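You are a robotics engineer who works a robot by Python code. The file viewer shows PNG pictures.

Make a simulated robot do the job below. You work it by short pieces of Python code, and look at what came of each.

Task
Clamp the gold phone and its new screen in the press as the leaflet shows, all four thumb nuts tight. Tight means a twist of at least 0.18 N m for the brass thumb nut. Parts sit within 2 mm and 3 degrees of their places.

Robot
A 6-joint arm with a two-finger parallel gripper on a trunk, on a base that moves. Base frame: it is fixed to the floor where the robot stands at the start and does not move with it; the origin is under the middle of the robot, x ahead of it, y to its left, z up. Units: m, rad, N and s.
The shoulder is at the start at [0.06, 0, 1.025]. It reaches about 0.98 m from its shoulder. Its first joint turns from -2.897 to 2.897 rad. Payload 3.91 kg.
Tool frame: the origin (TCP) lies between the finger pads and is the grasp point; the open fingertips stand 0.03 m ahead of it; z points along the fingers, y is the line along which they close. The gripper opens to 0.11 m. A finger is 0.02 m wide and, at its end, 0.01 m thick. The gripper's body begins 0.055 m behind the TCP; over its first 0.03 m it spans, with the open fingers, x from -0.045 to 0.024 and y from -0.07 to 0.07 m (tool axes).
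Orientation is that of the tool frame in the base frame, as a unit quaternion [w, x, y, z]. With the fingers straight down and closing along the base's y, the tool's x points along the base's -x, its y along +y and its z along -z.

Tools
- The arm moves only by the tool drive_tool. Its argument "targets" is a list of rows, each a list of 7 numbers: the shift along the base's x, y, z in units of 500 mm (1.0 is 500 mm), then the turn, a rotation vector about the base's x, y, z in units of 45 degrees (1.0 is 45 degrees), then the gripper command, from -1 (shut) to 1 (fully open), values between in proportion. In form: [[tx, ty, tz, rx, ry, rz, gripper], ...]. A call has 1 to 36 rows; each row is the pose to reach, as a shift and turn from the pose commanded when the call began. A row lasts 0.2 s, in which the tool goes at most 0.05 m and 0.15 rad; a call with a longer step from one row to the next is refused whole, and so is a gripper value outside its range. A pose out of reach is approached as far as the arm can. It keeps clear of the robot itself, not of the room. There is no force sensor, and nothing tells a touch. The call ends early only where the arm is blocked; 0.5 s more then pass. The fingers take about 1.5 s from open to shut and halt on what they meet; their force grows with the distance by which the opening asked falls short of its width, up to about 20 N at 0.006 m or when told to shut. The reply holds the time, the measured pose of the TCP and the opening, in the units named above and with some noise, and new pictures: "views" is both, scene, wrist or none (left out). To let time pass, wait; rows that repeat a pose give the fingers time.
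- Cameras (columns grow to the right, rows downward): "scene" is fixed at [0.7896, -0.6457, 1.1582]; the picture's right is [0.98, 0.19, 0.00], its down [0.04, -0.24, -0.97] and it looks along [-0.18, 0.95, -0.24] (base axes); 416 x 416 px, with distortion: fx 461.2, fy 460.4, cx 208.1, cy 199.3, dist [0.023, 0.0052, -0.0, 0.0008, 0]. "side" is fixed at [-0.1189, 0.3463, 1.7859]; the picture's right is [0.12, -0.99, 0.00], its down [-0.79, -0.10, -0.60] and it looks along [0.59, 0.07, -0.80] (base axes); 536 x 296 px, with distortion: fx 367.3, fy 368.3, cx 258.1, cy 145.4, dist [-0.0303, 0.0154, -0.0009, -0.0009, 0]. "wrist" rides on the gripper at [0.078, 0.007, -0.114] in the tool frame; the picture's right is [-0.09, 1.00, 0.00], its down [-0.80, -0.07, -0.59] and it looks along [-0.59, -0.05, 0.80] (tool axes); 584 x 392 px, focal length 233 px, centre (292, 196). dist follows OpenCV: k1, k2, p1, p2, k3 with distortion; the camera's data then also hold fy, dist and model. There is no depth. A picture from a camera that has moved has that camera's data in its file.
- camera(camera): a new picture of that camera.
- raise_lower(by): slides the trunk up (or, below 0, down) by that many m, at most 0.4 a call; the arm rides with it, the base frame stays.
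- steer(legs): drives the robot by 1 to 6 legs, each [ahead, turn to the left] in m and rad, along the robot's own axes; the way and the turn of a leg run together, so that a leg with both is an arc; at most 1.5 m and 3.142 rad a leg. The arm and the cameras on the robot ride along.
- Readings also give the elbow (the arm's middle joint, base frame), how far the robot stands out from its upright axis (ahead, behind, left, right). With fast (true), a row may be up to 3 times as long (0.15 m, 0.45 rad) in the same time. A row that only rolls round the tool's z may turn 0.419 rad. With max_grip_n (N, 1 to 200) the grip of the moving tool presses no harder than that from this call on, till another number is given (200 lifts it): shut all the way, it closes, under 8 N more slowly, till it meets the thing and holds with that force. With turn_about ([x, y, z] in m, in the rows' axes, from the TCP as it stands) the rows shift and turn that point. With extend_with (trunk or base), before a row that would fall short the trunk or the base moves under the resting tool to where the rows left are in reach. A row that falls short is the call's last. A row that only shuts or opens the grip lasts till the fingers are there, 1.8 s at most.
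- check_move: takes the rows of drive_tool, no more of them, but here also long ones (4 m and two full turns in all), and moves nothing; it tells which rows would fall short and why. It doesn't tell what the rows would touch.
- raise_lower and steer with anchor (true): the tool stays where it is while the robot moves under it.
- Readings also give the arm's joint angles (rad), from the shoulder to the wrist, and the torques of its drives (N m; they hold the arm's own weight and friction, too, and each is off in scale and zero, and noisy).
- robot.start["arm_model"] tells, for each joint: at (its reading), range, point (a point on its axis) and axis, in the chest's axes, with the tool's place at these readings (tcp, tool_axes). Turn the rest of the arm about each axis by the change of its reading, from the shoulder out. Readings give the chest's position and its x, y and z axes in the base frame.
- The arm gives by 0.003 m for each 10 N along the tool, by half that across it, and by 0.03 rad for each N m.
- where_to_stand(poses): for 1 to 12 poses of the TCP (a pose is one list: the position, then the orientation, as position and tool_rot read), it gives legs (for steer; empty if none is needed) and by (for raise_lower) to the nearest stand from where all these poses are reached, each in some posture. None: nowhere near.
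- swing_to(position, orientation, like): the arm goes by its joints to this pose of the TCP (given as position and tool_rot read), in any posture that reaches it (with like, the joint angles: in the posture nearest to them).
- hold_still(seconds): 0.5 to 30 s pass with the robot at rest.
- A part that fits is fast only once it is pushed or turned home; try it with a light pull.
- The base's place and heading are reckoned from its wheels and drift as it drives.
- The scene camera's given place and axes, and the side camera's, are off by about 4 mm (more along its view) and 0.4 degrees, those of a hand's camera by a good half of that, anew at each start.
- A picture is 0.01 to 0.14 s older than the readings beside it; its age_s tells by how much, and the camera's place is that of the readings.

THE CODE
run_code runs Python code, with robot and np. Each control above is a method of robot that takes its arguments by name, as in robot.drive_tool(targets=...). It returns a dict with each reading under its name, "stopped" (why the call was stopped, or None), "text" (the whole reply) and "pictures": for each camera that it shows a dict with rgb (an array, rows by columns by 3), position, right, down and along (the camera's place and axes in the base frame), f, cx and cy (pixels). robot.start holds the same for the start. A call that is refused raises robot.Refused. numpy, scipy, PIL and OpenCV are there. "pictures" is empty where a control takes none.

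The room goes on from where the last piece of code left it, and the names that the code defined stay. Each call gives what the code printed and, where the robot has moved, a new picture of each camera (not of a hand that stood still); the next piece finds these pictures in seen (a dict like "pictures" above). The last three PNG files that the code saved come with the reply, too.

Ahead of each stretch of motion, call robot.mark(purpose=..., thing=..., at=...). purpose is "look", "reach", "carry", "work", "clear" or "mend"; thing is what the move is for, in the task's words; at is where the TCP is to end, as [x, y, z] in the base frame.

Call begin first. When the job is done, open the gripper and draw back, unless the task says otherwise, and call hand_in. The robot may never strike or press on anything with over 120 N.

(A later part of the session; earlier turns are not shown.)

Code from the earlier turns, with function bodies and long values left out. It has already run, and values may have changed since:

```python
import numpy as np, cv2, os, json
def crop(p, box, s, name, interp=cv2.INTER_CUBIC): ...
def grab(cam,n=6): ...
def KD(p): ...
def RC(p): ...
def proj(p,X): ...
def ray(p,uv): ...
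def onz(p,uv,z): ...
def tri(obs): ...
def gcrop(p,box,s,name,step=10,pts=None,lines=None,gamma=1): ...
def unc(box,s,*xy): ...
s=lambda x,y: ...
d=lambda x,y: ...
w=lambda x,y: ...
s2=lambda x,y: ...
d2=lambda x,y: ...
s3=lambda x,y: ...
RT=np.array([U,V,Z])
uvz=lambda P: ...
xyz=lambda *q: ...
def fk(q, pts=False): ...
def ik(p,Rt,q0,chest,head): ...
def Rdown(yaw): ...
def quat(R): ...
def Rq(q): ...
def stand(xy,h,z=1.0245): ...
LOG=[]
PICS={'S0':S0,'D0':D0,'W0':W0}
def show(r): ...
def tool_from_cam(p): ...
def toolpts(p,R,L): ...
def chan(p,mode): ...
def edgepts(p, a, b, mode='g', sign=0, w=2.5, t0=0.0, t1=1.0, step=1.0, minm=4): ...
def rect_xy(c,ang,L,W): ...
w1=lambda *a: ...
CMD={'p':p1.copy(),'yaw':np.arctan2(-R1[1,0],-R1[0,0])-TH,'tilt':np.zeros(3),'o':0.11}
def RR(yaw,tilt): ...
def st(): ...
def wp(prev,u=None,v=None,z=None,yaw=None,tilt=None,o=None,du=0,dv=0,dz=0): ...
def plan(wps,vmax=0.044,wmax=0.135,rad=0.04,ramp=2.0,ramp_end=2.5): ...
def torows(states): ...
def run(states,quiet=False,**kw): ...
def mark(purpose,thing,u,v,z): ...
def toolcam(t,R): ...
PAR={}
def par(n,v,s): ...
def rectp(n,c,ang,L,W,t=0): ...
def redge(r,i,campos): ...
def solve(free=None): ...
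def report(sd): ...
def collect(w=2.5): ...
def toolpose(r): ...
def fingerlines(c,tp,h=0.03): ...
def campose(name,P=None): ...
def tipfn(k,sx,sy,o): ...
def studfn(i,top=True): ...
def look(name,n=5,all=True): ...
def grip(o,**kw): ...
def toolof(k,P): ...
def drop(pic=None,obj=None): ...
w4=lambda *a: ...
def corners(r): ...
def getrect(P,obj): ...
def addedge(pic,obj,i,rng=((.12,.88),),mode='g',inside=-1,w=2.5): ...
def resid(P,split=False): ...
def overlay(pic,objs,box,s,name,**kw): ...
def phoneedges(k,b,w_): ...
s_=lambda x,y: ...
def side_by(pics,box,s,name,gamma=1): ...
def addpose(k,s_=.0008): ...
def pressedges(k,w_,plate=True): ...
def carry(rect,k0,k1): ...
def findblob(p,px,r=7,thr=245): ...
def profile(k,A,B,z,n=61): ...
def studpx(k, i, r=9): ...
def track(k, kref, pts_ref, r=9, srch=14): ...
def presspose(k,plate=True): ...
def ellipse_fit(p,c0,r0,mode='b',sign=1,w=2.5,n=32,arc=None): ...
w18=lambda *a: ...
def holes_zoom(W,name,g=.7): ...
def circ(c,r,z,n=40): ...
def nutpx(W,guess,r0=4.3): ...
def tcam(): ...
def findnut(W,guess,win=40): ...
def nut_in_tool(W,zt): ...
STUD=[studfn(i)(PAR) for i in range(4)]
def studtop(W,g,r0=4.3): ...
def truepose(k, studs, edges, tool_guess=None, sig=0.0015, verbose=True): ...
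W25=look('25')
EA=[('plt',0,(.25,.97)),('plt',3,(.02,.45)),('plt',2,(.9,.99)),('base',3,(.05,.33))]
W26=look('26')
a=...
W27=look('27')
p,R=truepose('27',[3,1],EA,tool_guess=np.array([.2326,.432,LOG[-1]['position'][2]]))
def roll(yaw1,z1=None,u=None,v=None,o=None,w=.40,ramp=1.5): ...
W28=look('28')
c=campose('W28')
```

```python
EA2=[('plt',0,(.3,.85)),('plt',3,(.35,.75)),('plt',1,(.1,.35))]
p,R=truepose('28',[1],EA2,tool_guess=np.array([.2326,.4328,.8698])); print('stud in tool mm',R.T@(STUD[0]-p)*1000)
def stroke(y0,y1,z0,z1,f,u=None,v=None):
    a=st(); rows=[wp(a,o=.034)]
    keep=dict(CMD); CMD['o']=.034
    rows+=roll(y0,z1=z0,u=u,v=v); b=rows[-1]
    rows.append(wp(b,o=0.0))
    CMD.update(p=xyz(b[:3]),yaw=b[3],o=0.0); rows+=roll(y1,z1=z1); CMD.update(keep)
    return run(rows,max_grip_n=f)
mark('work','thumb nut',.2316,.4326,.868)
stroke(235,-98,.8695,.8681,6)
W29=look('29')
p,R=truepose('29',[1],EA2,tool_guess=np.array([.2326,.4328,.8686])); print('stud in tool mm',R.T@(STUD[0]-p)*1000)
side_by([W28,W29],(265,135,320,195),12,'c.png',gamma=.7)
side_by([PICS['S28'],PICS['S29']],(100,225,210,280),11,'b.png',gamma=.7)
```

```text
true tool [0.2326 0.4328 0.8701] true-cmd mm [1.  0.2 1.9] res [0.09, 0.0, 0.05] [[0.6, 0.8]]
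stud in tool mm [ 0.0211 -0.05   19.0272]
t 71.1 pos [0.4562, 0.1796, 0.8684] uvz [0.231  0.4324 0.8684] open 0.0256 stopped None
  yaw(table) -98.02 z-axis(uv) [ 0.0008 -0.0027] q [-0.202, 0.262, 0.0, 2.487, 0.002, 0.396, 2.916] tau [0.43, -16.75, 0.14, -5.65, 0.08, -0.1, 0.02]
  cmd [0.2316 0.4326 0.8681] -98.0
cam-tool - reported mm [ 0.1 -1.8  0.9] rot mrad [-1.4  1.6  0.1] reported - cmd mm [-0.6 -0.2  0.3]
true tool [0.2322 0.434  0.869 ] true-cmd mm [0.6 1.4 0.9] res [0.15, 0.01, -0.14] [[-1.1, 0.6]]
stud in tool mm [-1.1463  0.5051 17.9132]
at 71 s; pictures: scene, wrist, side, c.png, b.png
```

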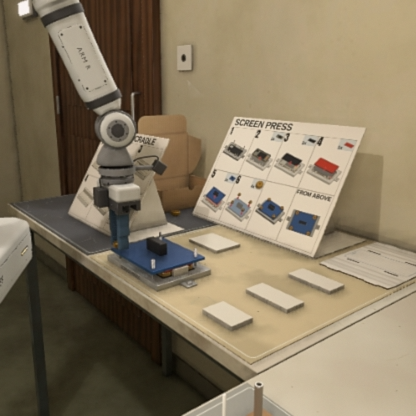

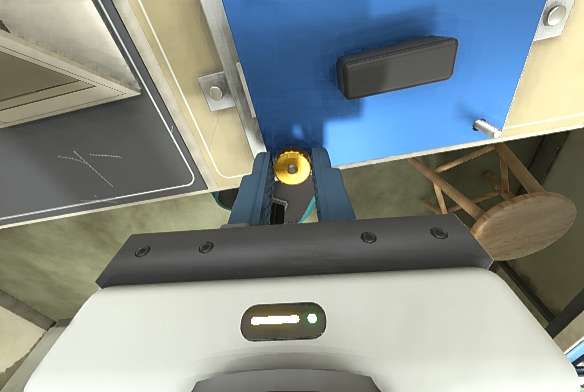

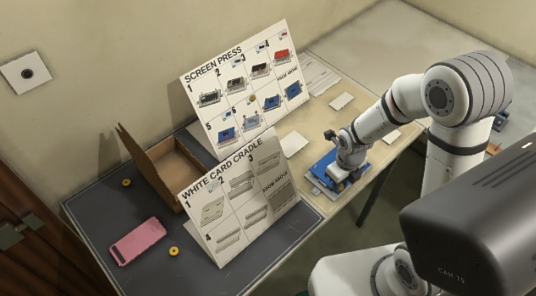

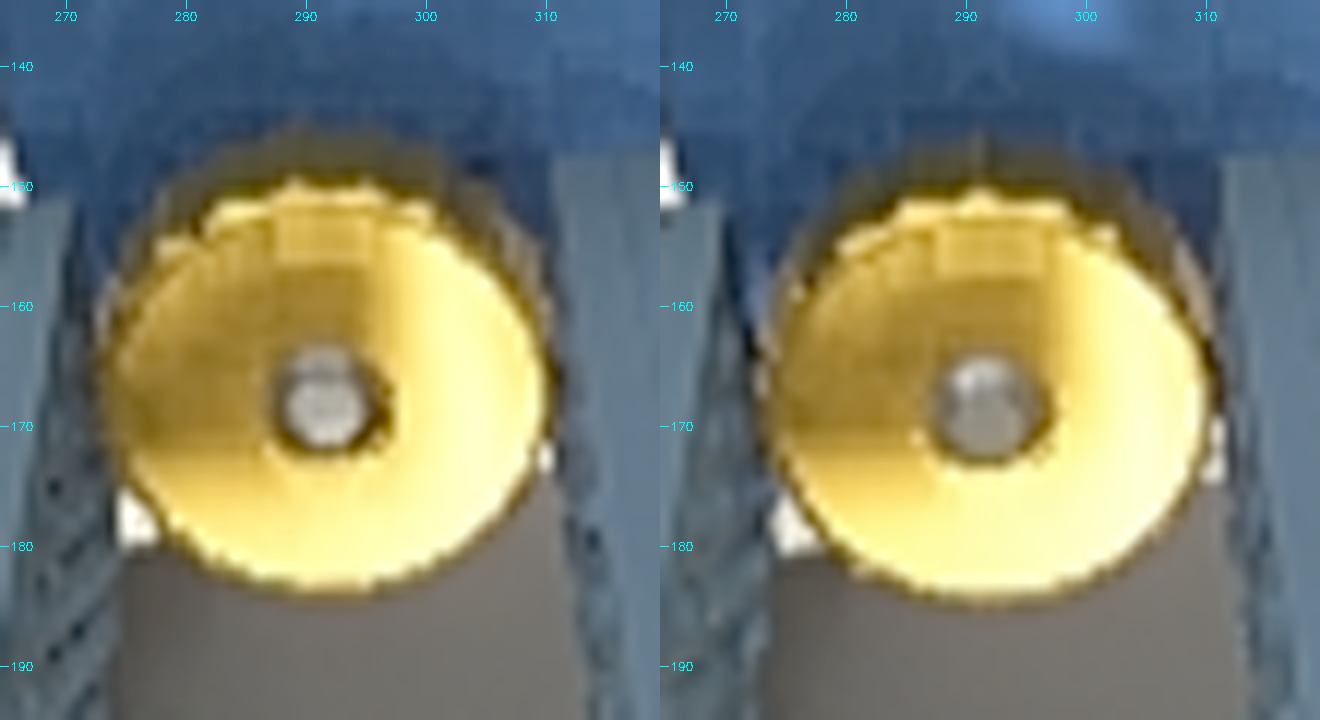

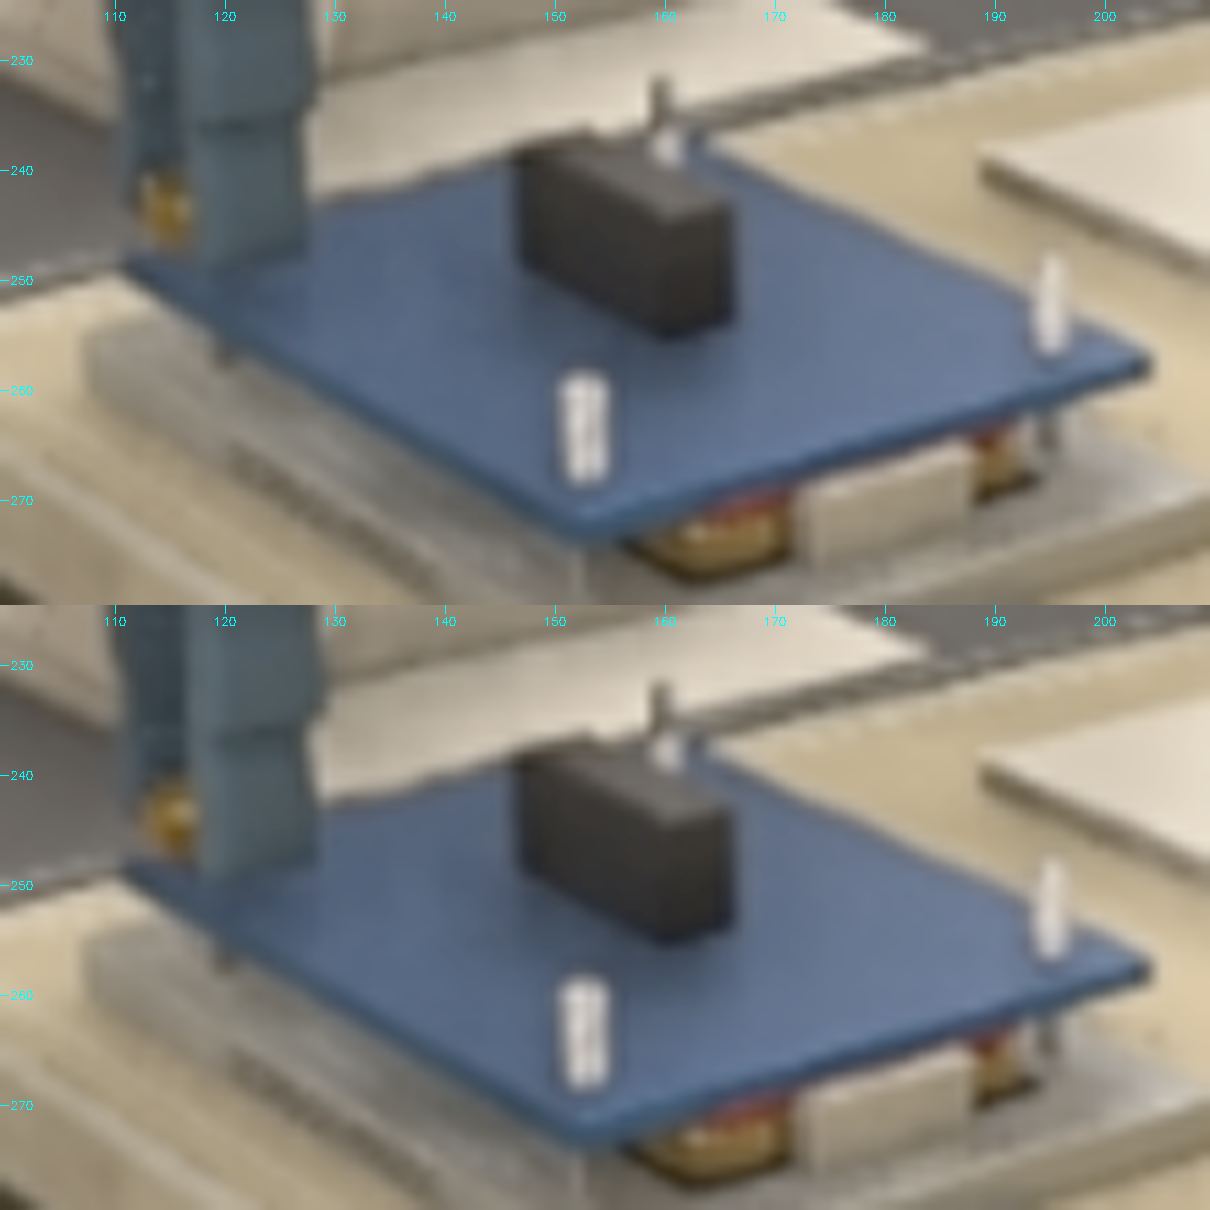

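```python
def nutzoom(names,out='c.png'): side_by([PICS['W'+k] for k in names],(268,140,316,192),9,out,gamma=.7)
stroke(235,-98,.8686,.8674,6)
W30=look('30')
p,R=truepose('30',[1],EA2,tool_guess=np.array([.2326,.4332,.868])); print('stud in tool mm',R.T@(STUD[0]-p)*1000)
nutzoom(['28','29','30'])
side_by([PICS['S29'],PICS['S30']],(100,225,210,280),11,'b.png',gamma=.7)
```

```text
t 80.2 pos [0.4566, 0.18, 0.8686] uvz [0.2311 0.433  0.8686] open 0.0252 stopped None
  yaw(table) -98.64 z-axis(uv) [-0.001  -0.0017] q [-0.204, 0.264, 0.0, 2.489, -0.002, 0.391, 2.929] tau [0.23, -17.57, 0.17, -5.47, 0.05, -0.21, 0.02]
  cmd [0.2316 0.4326 0.8674] -98.0
cam-tool - reported mm [ 1.1 -0.8 -0.7] rot mrad [ 0.2 -1.1  6.2] reported - cmd mm [-0.5  0.4  1.2]
true tool [0.2327 0.4341 0.8688] true-cmd mm [1.1 1.5 1.4] res [0.07, 0.01, 0.07] [[0.7, 0.5]]
stud in tool mm [-1.3066  0.0872 17.7177]
at 80 s; pictures: scene, wrist, side, c.png, b.png
```

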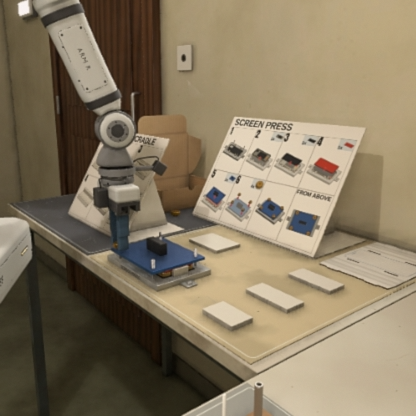

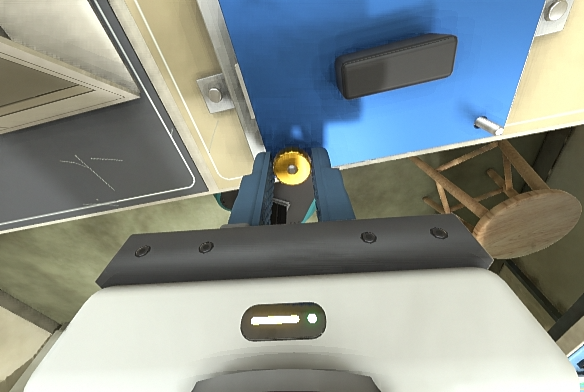

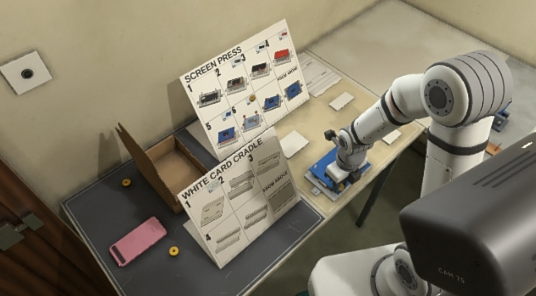

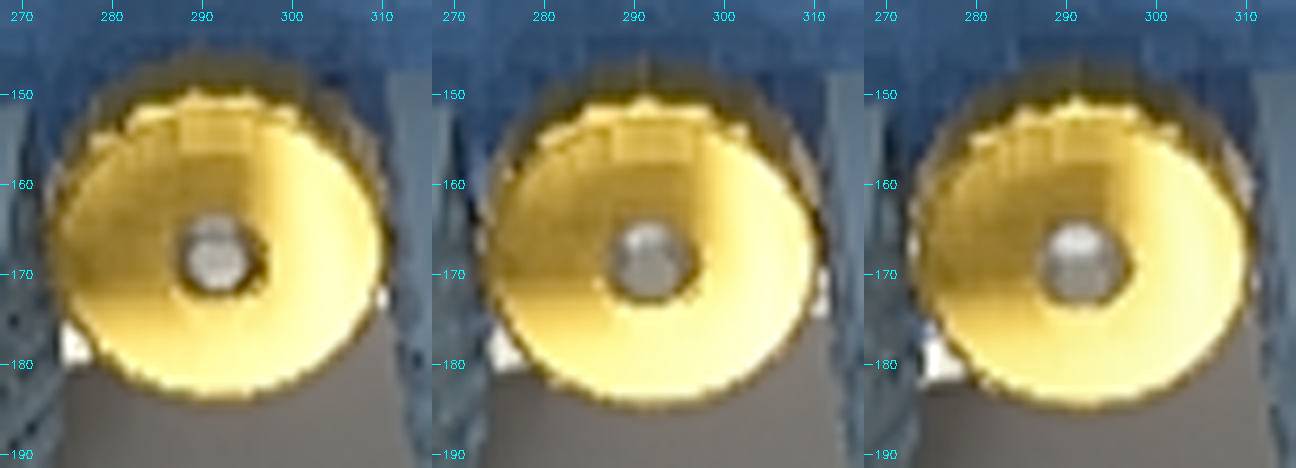

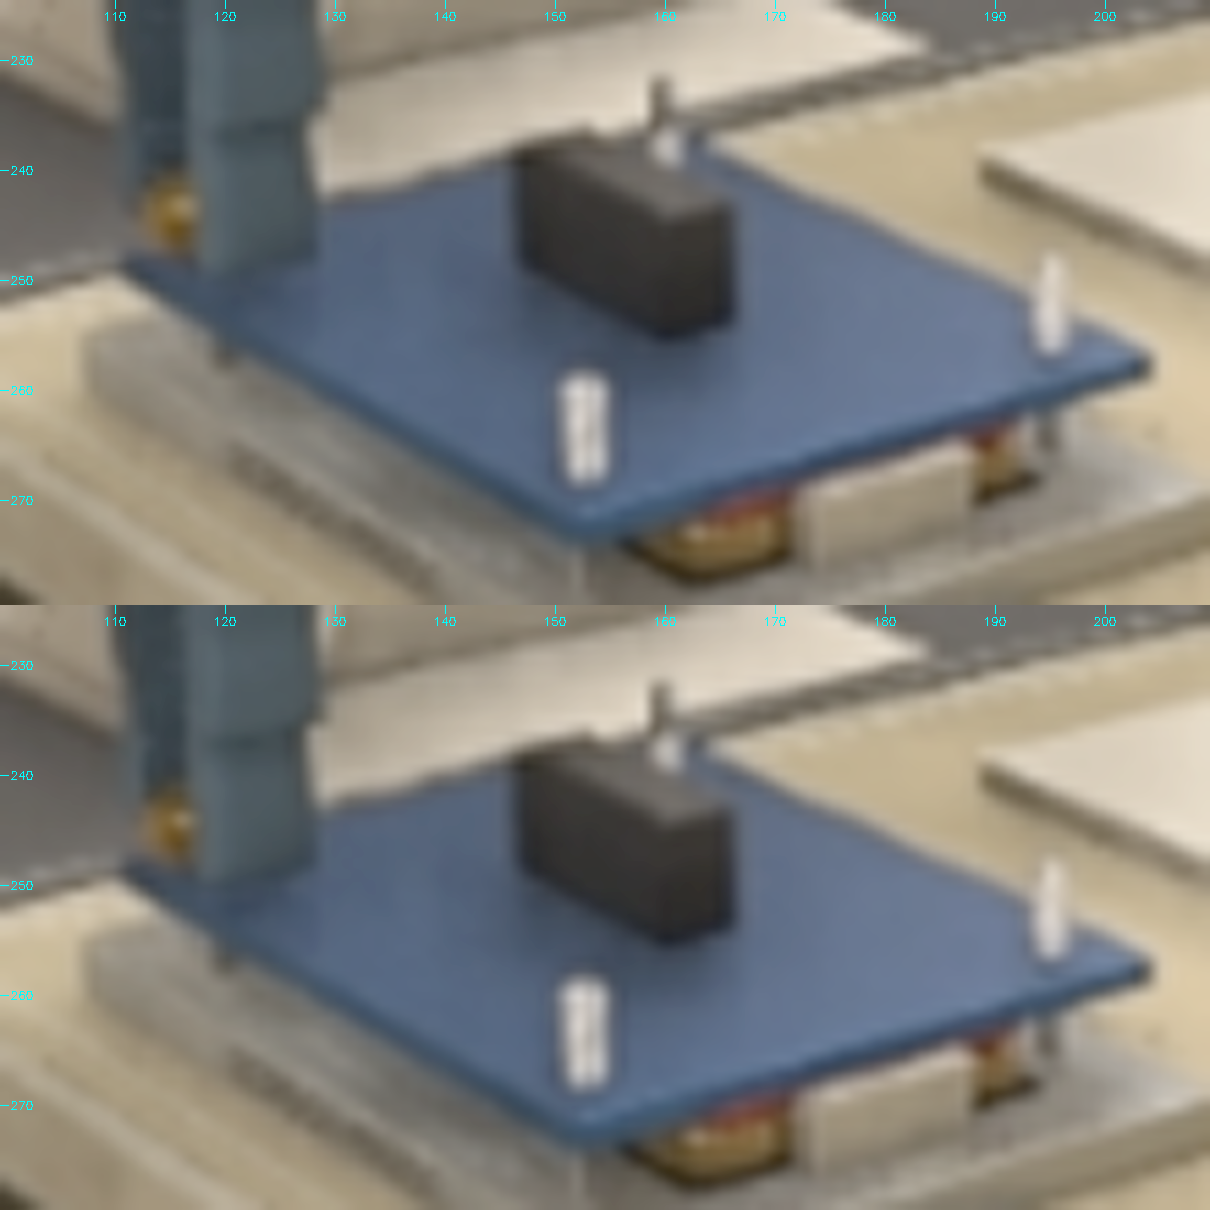

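```python
def goldc(S,box):
    x0,y0,x1,y1=box; im=S['rgb'][y0:y1,x0:x1].astype(float); m=np.clip(im[...,0]-im[...,2]-15,0,None)
    yy,xx=np.mgrid[y0:y1,x0:x1]; return (m*xx).sum()/m.sum(),(m*yy).sum()/m.sum()
for k in ('28','29','30'): print(k,np.round(goldc(PICS['S'+k],(112,238,119,250)),2))
for k in ('27','28','29','30'):
    W=PICS['W'+k]; im=W['rgb'].astype(float)
    print(k,'B col',im[161:177,291:293,2].mean(1).round().astype(int).tolist())
    print('   R rim',im[180:188,290:294,0].mean(1).round().astype(int).tolist(),'R-B',(im[180:188,290:294,0]-im[180:188,290:294,2]).mean(1).round().astype(int).tolist())
side_by([PICS['W'+k] for k in ('27','28','29','30')],(282,158,302,179),18,'c.png')
```

```text
28 [114.52 243.87]
29 [114.96 244.11]
30 [114.79 244.7 ]
27 B col [36, 46, 46, 24, 107, 224, 217, 216, 224, 216, 52, 6, 96, 62, 54, 55]
   R rim [210, 208, 206, 150, 220, 147, 80, 48] R-B [158, 151, 128, 86, 45, 24, 14, 9]
28 B col [26, 34, 48, 98, 101, 89, 128, 137, 134, 161, 151, 28, 68, 94, 98, 112]
   R rim [255, 255, 255, 221, 117, 85, 84, 82] R-B [113, 111, 102, 104, 69, 31, 14, 10]
29 B col [30, 27, 38, 59, 138, 149, 112, 96, 98, 98, 96, 80, 30, 132, 148, 146]
   R rim [254, 253, 254, 255, 173, 105, 89, 88] R-B [101, 100, 98, 84, 80, 50, 24, 13]
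30 B col [27, 25, 34, 50, 142, 194, 202, 136, 100, 96, 96, 85, 64, 108, 127, 120]
   R rim [251, 250, 251, 254, 204, 109, 85, 83] R-B [112, 110, 108, 100, 96, 62, 28, 13]
at 80 s; pictures: c.png
```

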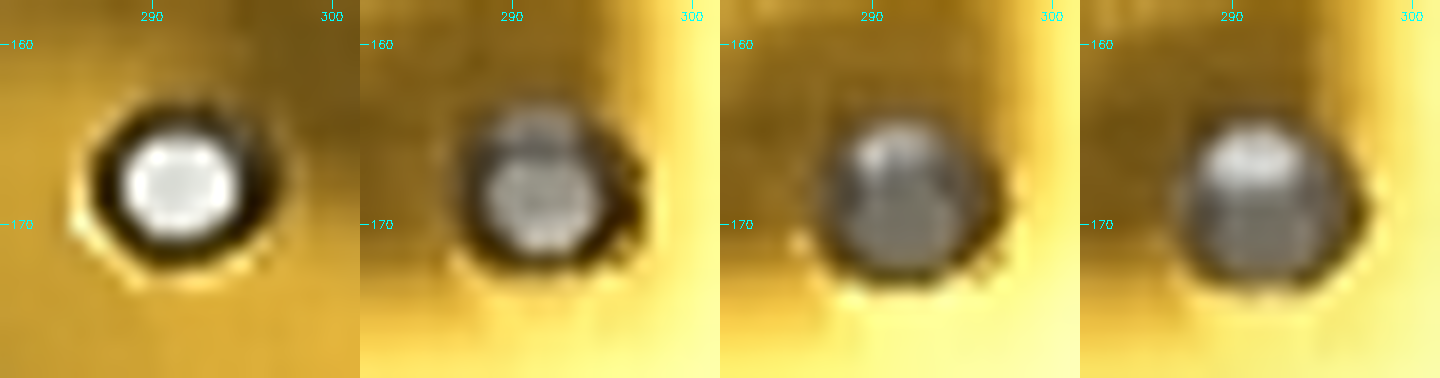

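```python
stroke(235,-98,.8680,.8670,6)
W31=look('31')
print([np.round(goldc(PICS['S'+k],(112,238,119,250)),2) for k in('30','31')])
side_by([PICS['W'+k] for k in ('28','29','30','31')],(282,158,302,187),18,'c.png')
side_by([PICS['S30'],PICS['S31']],(100,225,210,280),11,'b.png',gamma=.7)
```

```text
t 89.2 pos [0.4562, 0.1777, 0.8673] uvz [0.2322 0.431  0.8673] open 0.0251 stopped None
  yaw(table) -98.02 z-axis(uv) [-0.0045  0.0002] q [-0.201, 0.264, 0.0, 2.491, 0.01, 0.387, 2.908] tau [0.28, -17.06, 0.15, -5.47, 0.04, -0.13, 0.02]
  cmd [0.2316 0.4326 0.867 ] -98.0
cam-tool - reported mm [-0.7  1.3  1.5] rot mrad [ 2.  -1.2 -0.7] reported - cmd mm [ 0.6 -1.6  0.3]
[array([114.79, 244.7 ]), array([114.79, 244.58])]
at 89 s; pictures: scene, wrist, side, c.png, b.png
```

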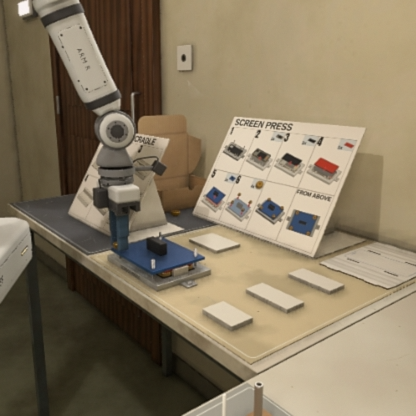

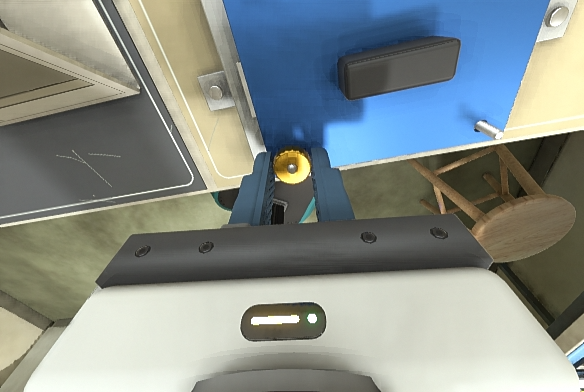

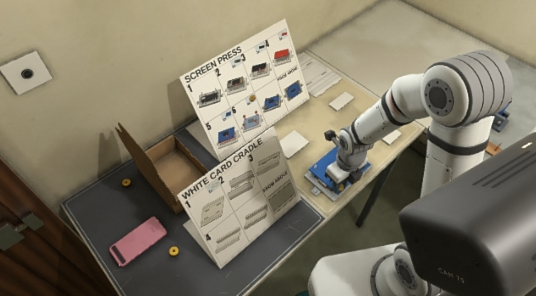

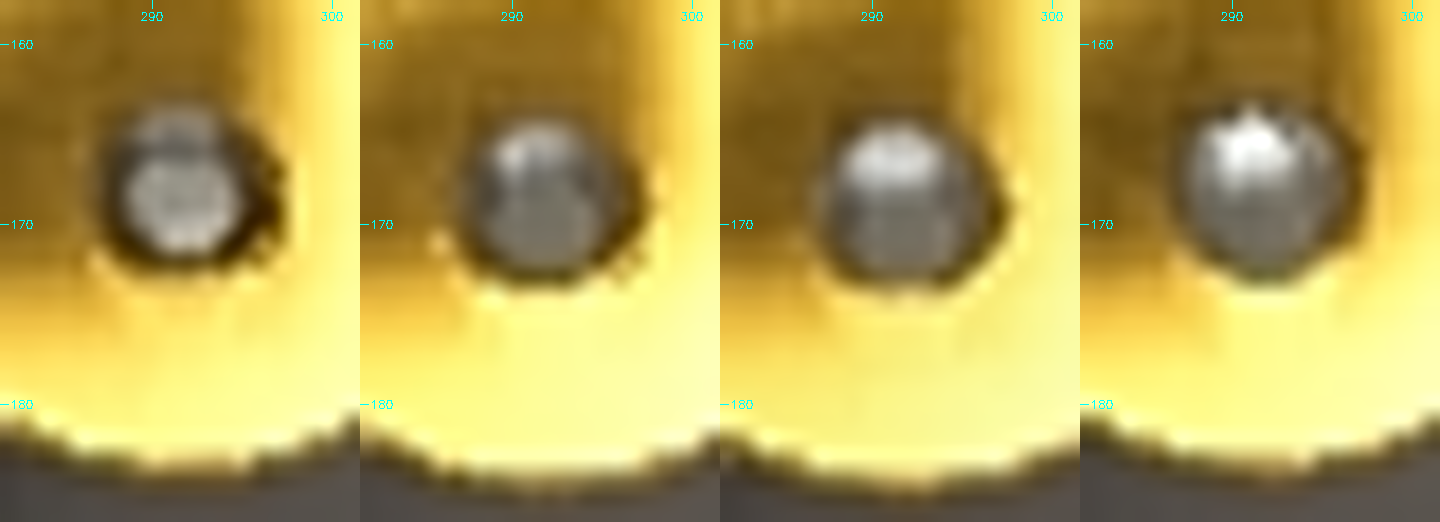

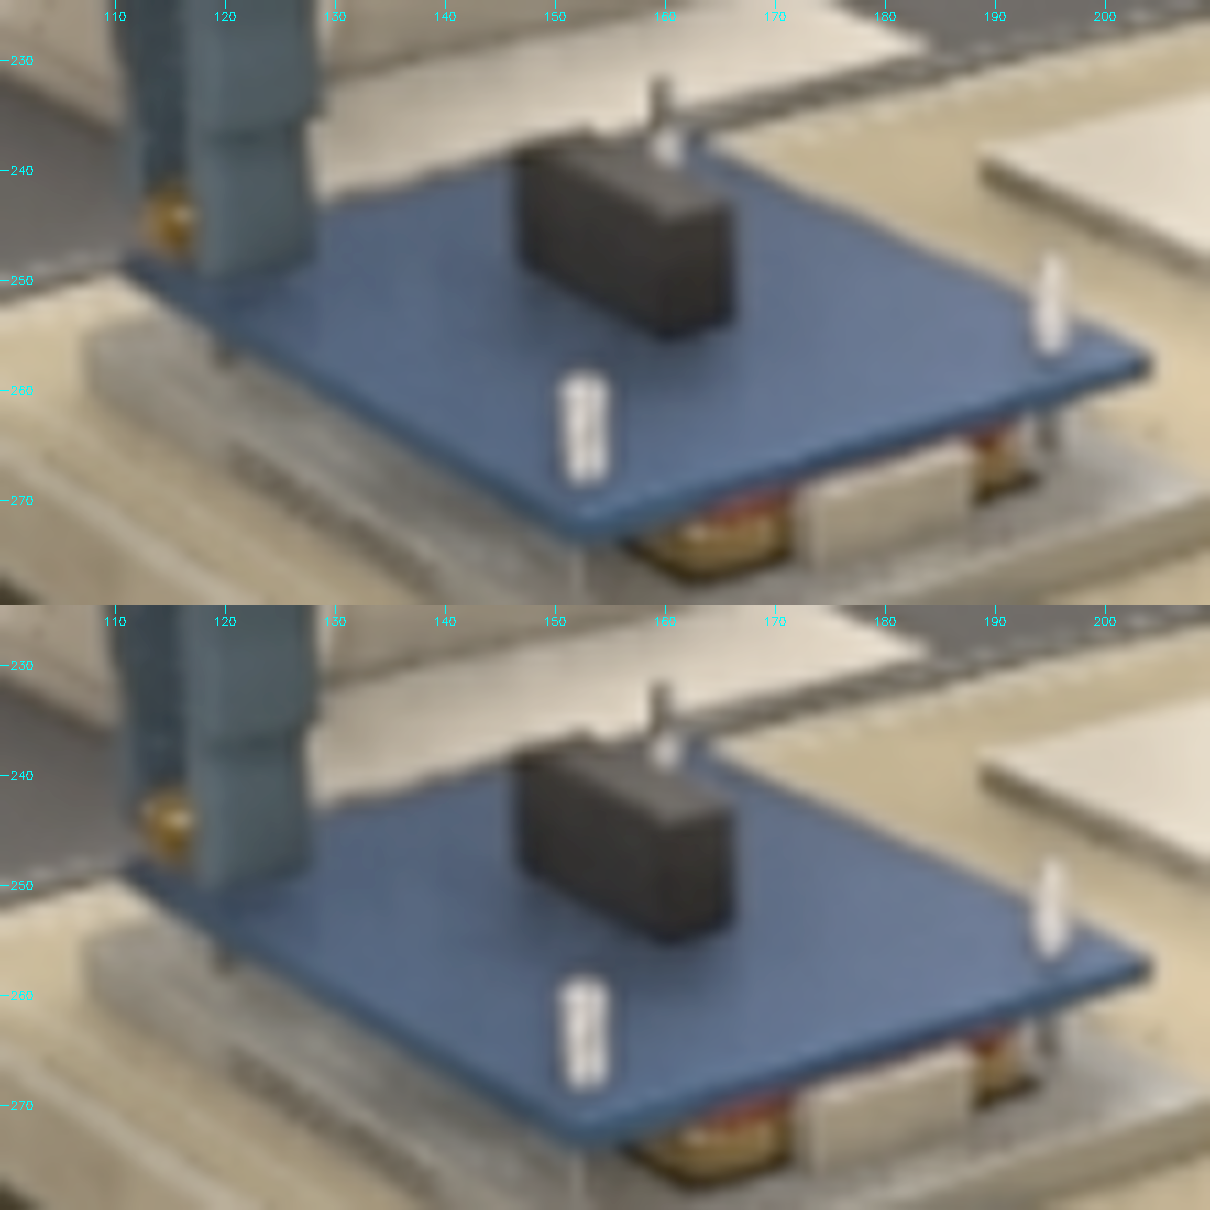

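```python
def regrip(y0,z0,f,u=None,v=None):
    a=st(); rows=[wp(a,o=.034)]; keep=dict(CMD); CMD['o']=.034
    rows+=roll(y0,z1=z0,u=u,v=v); rows.append(wp(rows[-1],o=0.0)); CMD.update(keep)
    return run(rows,max_grip_n=f)
regrip(235,.8673,6); W32=look('32')
run(roll(-98,z1=.8663)); W33=look('33')
print([np.round(goldc(PICS['S'+k],(112,238,119,250)),2) for k in('30','31','33')])
side_by([PICS['W'+k] for k in ('31','32','33')],(270,140,314,188),11,'c.png',gamma=.7)
side_by([PICS['S31'],PICS['S33']],(100,225,210,280),11,'b.png',gamma=.7)
```

```text
t 94.5 pos [0.4567, 0.1779, 0.867] uvz [0.2325 0.4315 0.867 ] open 0.0252 stopped None
  yaw(table) -125.24 z-axis(uv) [-0.0058  0.0026] q [-0.199, 0.265, 0.0, 2.489, 0.016, 0.387, -2.909] tau [1.23, -17.83, 0.2, -4.8, -0.09, 0.03, -0.01]
  cmd [0.2316 0.4326 0.8673] 235.0
cam-tool - reported mm [-1.8  0.6  1.3] rot mrad [-3.1 -1.5  0.6] reported - cmd mm [ 0.9 -1.1 -0.3]
t 98.4 pos [0.4565, 0.1788, 0.8675] uvz [0.2318 0.432  0.8675] open 0.0254 stopped None
  yaw(table) -98.27 z-axis(uv) [-0.0017  0.001 ] q [-0.204, 0.267, 0.0, 2.492, 0.0, 0.38, 2.922] tau [-0.19, -17.99, 0.22, -4.52, 0.1, 0.12, 0.03]
  cmd [0.2316 0.4326 0.8663] -98.0
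cam-tool - reported mm [-1.2 -0.9 -0.5] rot mrad [ 1.  -3.1  1. ] reported - cmd mm [ 0.2 -0.6  1.2]
[array([114.79, 244.7 ]), array([114.79, 244.58]), array([114.9 , 245.32])]
at 98 s; pictures: scene, wrist, side, c.png, b.png
```

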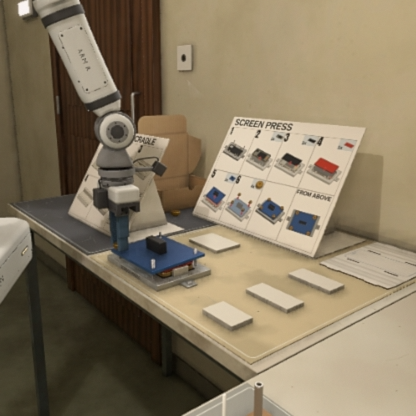

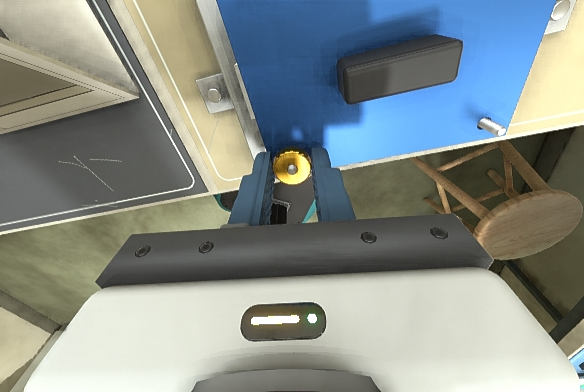

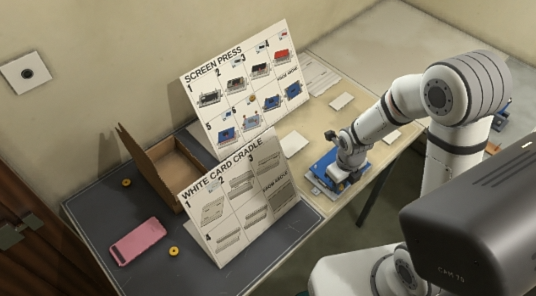

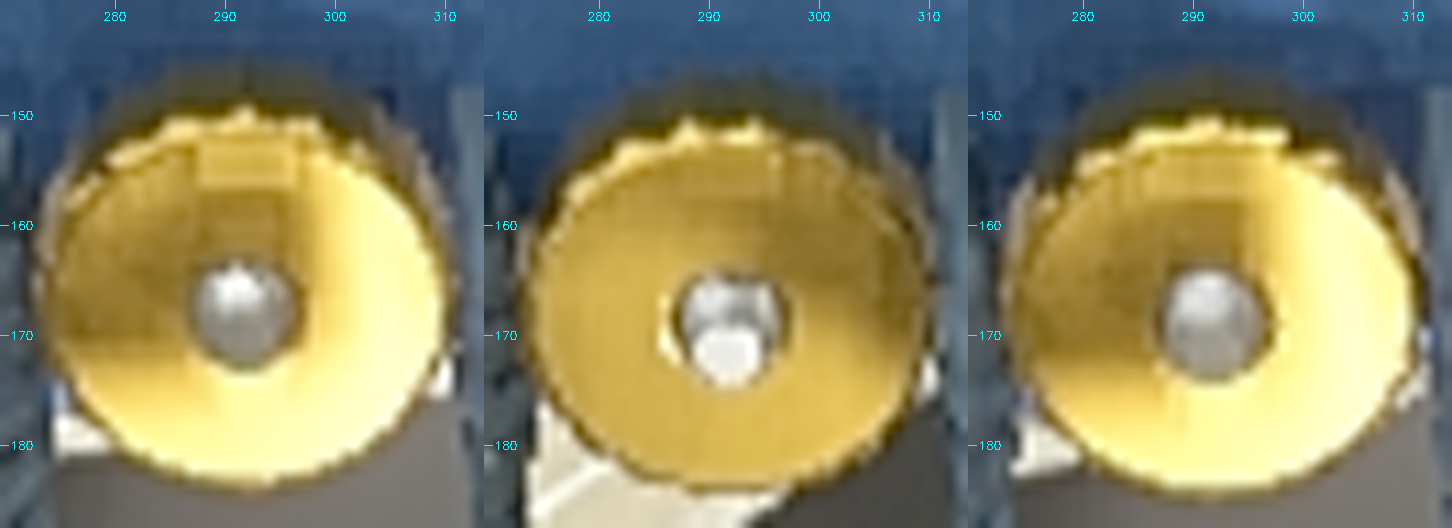

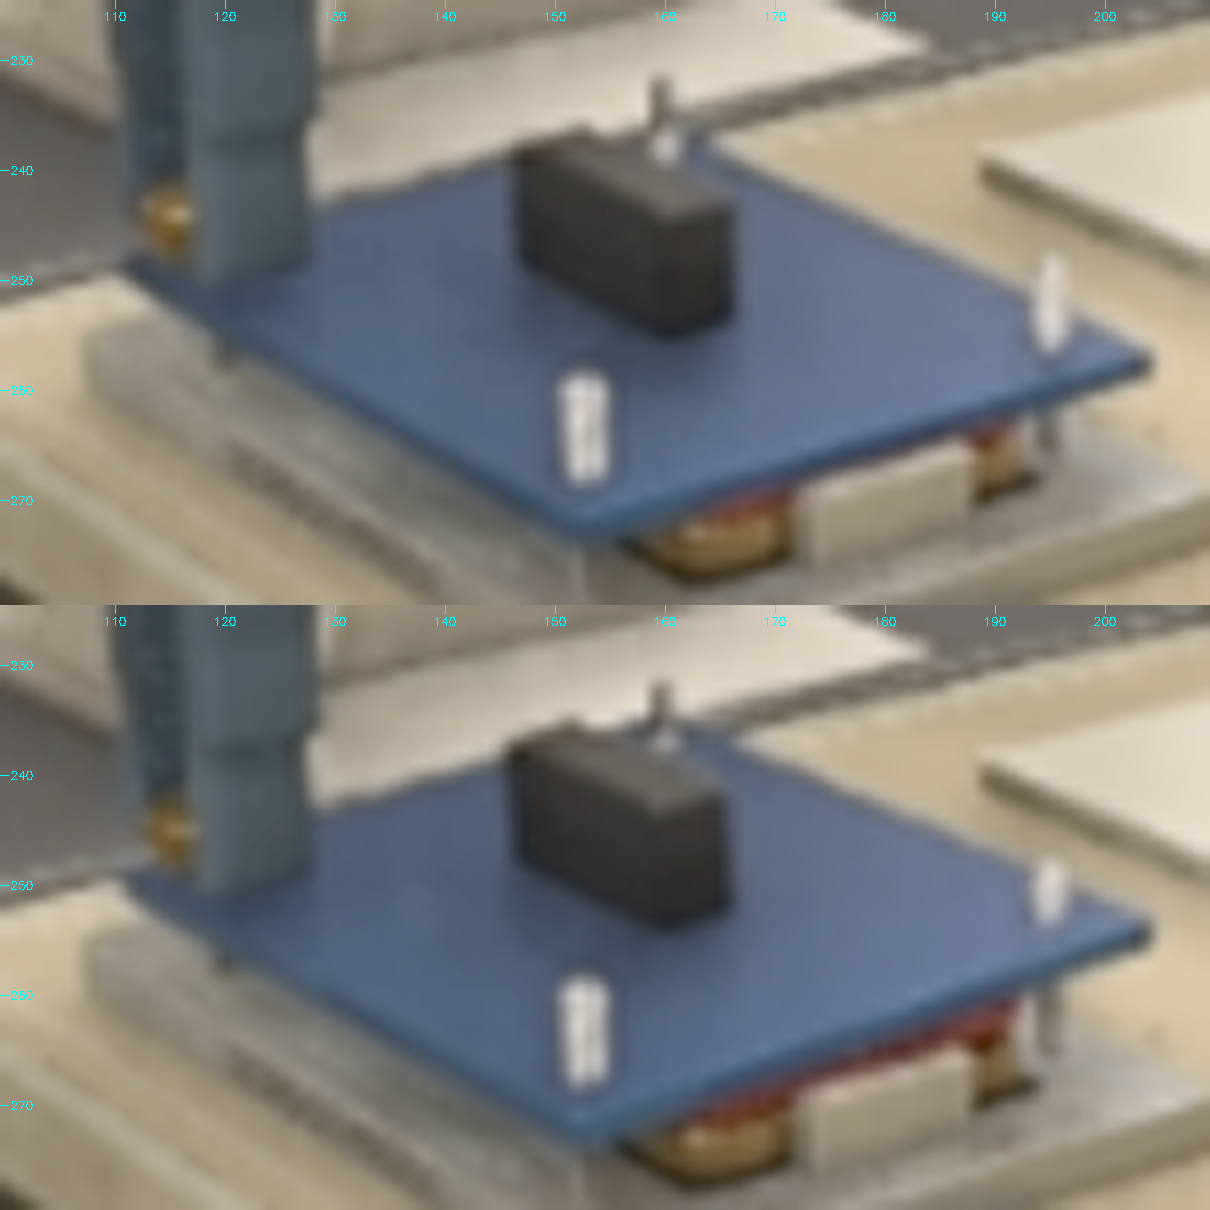

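```python
def plate_edges_scene(S):
    # rows of the plate's edges at fixed columns of the scene picture
    out={}
    for nm,a,b,sg in [('back',(172,241.6),(191,250.7),None),('right',(163,270.6),(200,259.8),None),('front',(128,258.8),(146,270),None)]:
        pts=edgepts(S,a,b,'rb',sign=(1 if nm=='back' else -1),w=4.5)
        k=np.polyfit(pts[:,0],pts[:,1],1); out[nm]=np.polyval(k,[a[0],b[0]]).round(2).tolist()
    return out
for k in ('22','27','29','30','31','32','33'): print(k,plate_edges_scene(PICS['S'+k]))
```

```text
22 {'back': [241.61, 250.31], 'right': [270.85, 259.89], 'front': [260.2, 270.66]}
27 {'back': [241.61, 250.31], 'right': [270.94, 259.92], 'front': [260.24, 270.85]}
29 {'back': [241.6, 250.27], 'right': [270.83, 259.93], 'front': [260.14, 270.68]}
30 {'back': [241.58, 250.24], 'right': [270.91, 259.91], 'front': [260.25, 270.7]}
31 {'back': [241.4, 250.18], 'right': [270.89, 259.79], 'front': [260.25, 270.82]}
32 {'back': [241.39, 250.15], 'right': [270.86, 259.84], 'front': [260.23, 270.79]}
33 {'back': [239.4, 247.39], 'right': [270.24, 256.96], 'front': [260.58, 270.73]}
at 98 s; pictures: none, as the robot has not moved
```

```python
mark('mend','thumb nut',.2316,.4326,.8673)
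run(roll(235,z1=.8673),max_grip_n=10); W34=look('34')
print(plate_edges_scene(PICS['S34']))
side_by([PICS['W'+k] for k in ('32','33','34')],(270,140,314,188),11,'c.png',gamma=.7)
side_by([PICS['S32'],PICS['S34']],(100,225,210,280),11,'b.png',gamma=.7)
```

```text
t 102.1 pos [0.4556, 0.1804, 0.8682] uvz [0.23   0.4327 0.8682] open 0.0249 stopped None
  yaw(table) -124.9 z-axis(uv) [-0.0026 -0.0058] q [-0.204, 0.267, 0.0, 2.487, 0.0, 0.393, -2.897] tau [0.76, -17.21, 0.18, -7.66, -0.01, -0.46, 0.06]
  cmd [0.2316 0.4326 0.8673] 235.0
cam-tool - reported mm [ 0.5 -0.3 -0.2] rot mrad [ 1.5 -2.   2.3] reported - cmd mm [-1.6  0.1  0.9]
{'back': [241.59, 250.29], 'right': [270.94, 259.9], 'front': [260.21, 270.78]}
at 102 s; pictures: scene, wrist, side, c.png, b.png
```

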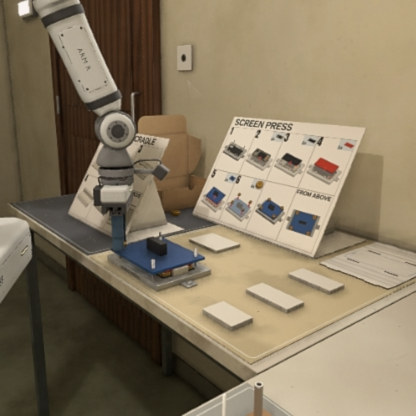

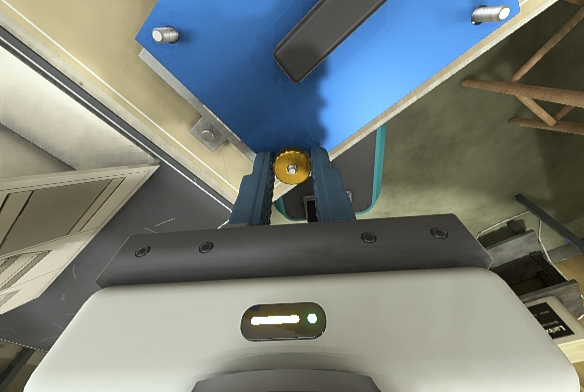

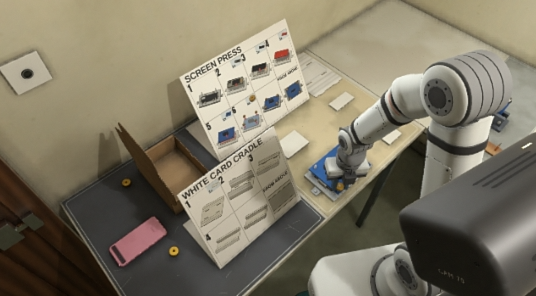

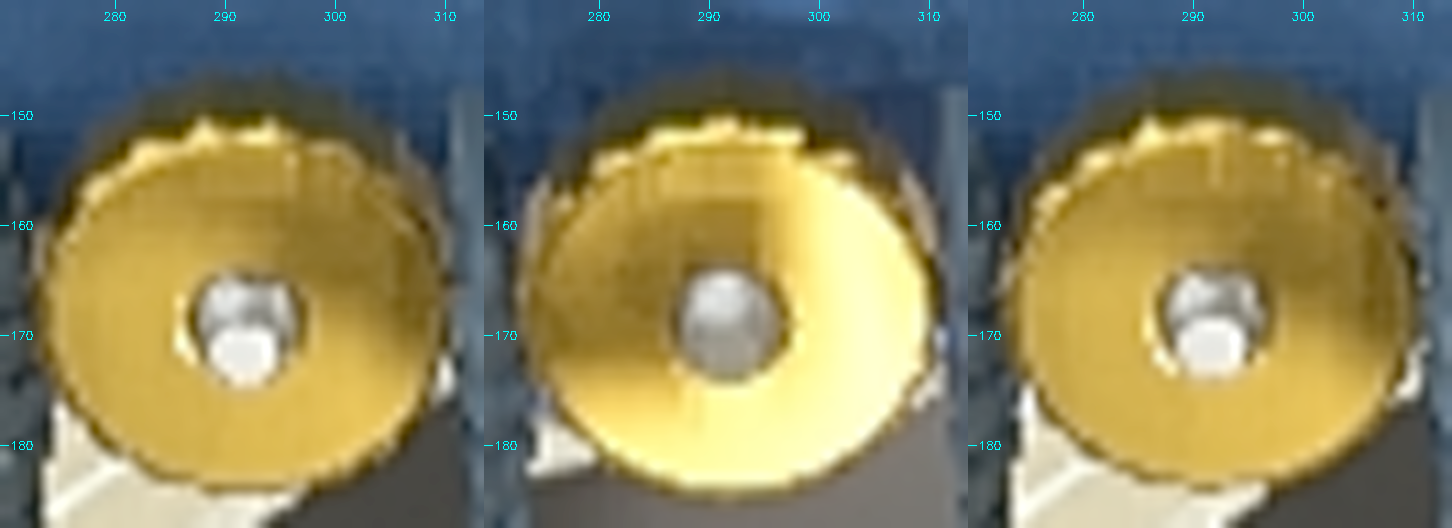

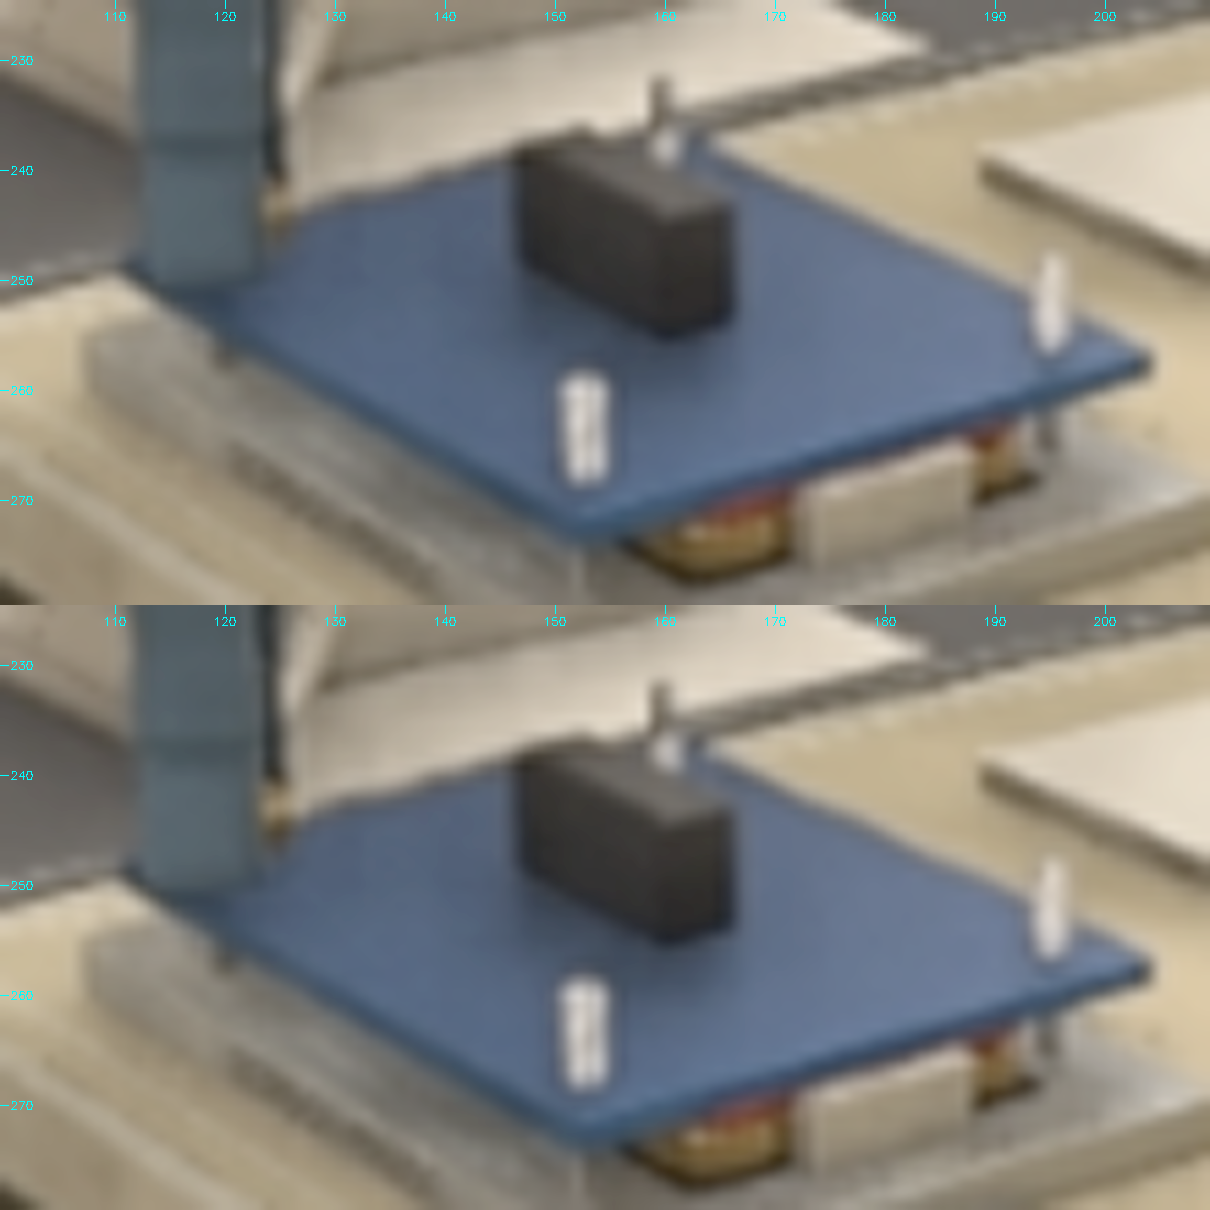

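```python
def quad(a,b,c,d,step=.008):
    a,b,c,d=map(np.array,(a,b,c,d)); n=int(np.linalg.norm(b-a)/step)+2; m=int(np.linalg.norm(d-a)/step)+2
    s_,t_=np.meshgrid(np.linspace(0,1,n),np.linspace(0,1,m)); s_=s_.reshape(-1,1); t_=t_.reshape(-1,1)
    return (1-t_)*((1-s_)*a+s_*b)+t_*((1-s_)*d+s_*c)
OBS={'cradle':quad((-.172,.492,.806),(.139,.490,.806),(.139,.620,1.033),(-.171,.624,1.033)),
 'gusset':np.vstack([quad((u_,.5,.806),(u_,.665,.806),(u_,.57,.94),(u_,.569,.94)) for u_ in(.06,-.09)]),
 'leaflet':quad((.043,.76,.806),(.462,.756,.806),(.462,.905,1.066),(.045,.908,1.066)),
 'lid':np.vstack([quad((-.165,.70,.806),(-.165,.915,.806),(-.163,.895,1.058),(-.163,.715,1.058)),quad((-.16,.655,.87),(-.16,.955,.87),(-.16,.955,.995),(-.16,.655,.995))]),
 'box':quad((-.165,.70,.868),(-.025,.70,.868),(-.025,.91,.868),(-.165,.91,.868)),
 'wall':quad((-.5,.968,.81),(.7,.968,.81),(.7,.968,1.5),(-.5,.968,1.5),.02),
 'handle':quad((.27,.471,.859),(.32,.471,.859),(.32,.489,.859),(.27,.489,.859),.005)}
def boxd(Q,lo,hi): return np.linalg.norm(np.maximum(np.maximum(np.array(lo)-Q,Q-np.array(hi)),0),axis=1)
def segd(Q,a,b):
    t=np.clip((Q-a)@(b-a)/((b-a)@(b-a)),0,1); return np.linalg.norm(Q-a-t[:,None]*(b-a),axis=1)
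def clearance(states,chest=None,head=None,q=None,shift=np.zeros(3)):
    r=LOG[-1]; chest=np.array(r['chest position']) if chest is None else chest
    head=np.arctan2(r['chest axes'][0][1],r['chest axes'][0][0]) if head is None else head
    q=np.array(r['joint angles']) if q is None else q; best={}; qs=[]
    for n,s_ in enumerate(states):
        Rw=RR(s_[3],xyz(s_[4:7])); q,e,PP=ik(xyz(s_[:3]),Rw,q,chest,head); qs.append(np.r_[q,e]); PP=uvz(PP); R=RT@Rw; o=max(s_[7],.025)
        ax=np.cross(PP[5]-PP[3],R[:,2]); ax/=np.linalg.norm(ax)
        for nm,Q in OBS.items():
            Q=Q+shift; T=(Q-s_[:3])@R; Wq=Q-PP[5]; al=Wq@ax; ra=np.linalg.norm(Wq-al[:,None]*ax,axis=1)
            ds={'fingers':boxd(T,(-.012,-o/2-.016,-.055),(.012,o/2+.016,.03)),'body':boxd(T,(-.024,-.07,-.108),(.024,.07,-.055)),'motor':boxd(T,(-.045,-.022,-.1),(0,.022,-.063)),
                'camera':boxd(T,(0,-.015,-.155),(.1,.028,-.11)),'flange':segd(T,np.array([0,0,-.11]),np.array([0,0,-.18]))-.04,
                'wrist':np.hypot(np.maximum(np.abs(al)-.047,0),np.maximum(ra-.04,0)),'forearm':segd(Q,PP[5],PP[4])-.042,'upper':segd(Q,PP[1],PP[3])-.06}
            for k,dd in ds.items():
                if dd.min()<best.get((nm,k),(9,))[0]: best[(nm,k)]=(dd.min(),n)
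    print('  '.join(f'{a}/{b} {v[0]*1000:.0f}mm@{v[1]}' for (a,b),v in sorted(best.items(),key=lambda x:x[1][0])[:6])); qs=np.array(qs)
    print('  q min',qs.min(0),'\n  q max',qs.max(0)); return qs
keep=dict(CMD); CMD['o']=.04
P=plan([dict(z=.915,du=.004),dict(u=.255,v=.60,z=.925,yaw=195),dict(u=.235,v=.725,z=.925,yaw=180),dict(u=.03,v=.722,z=.905,o=.044),dict(u=.019,v=.718,z=.866)],rad=.04)
CMD.update(keep); print(len(P)); qs=clearance(P+[wp(P[-1],z=.835)])
print(robot.check_move(targets=torows(P))['text'])
print(onz(campose('S0'),[(175.3,210.8)],.817))
```

```text
17
leaflet/fingers 13mm@17  leaflet/body 17mm@17  box/body 30mm@17  handle/fingers 30mm@2  box/motor 30mm@17  box/fingers 32mm@16
  q min [-0.7368  0.1741  0.      1.5652  0.      0.4157 -2.8974  0.    ] 
  q max [-0.1974  0.7812  0.      2.4845  0.      0.9191 -1.4001  0.    ]
every row is in reach
[[0.0205 0.7206 0.817 ]]
at 102 s; pictures: scene, wrist, side
```

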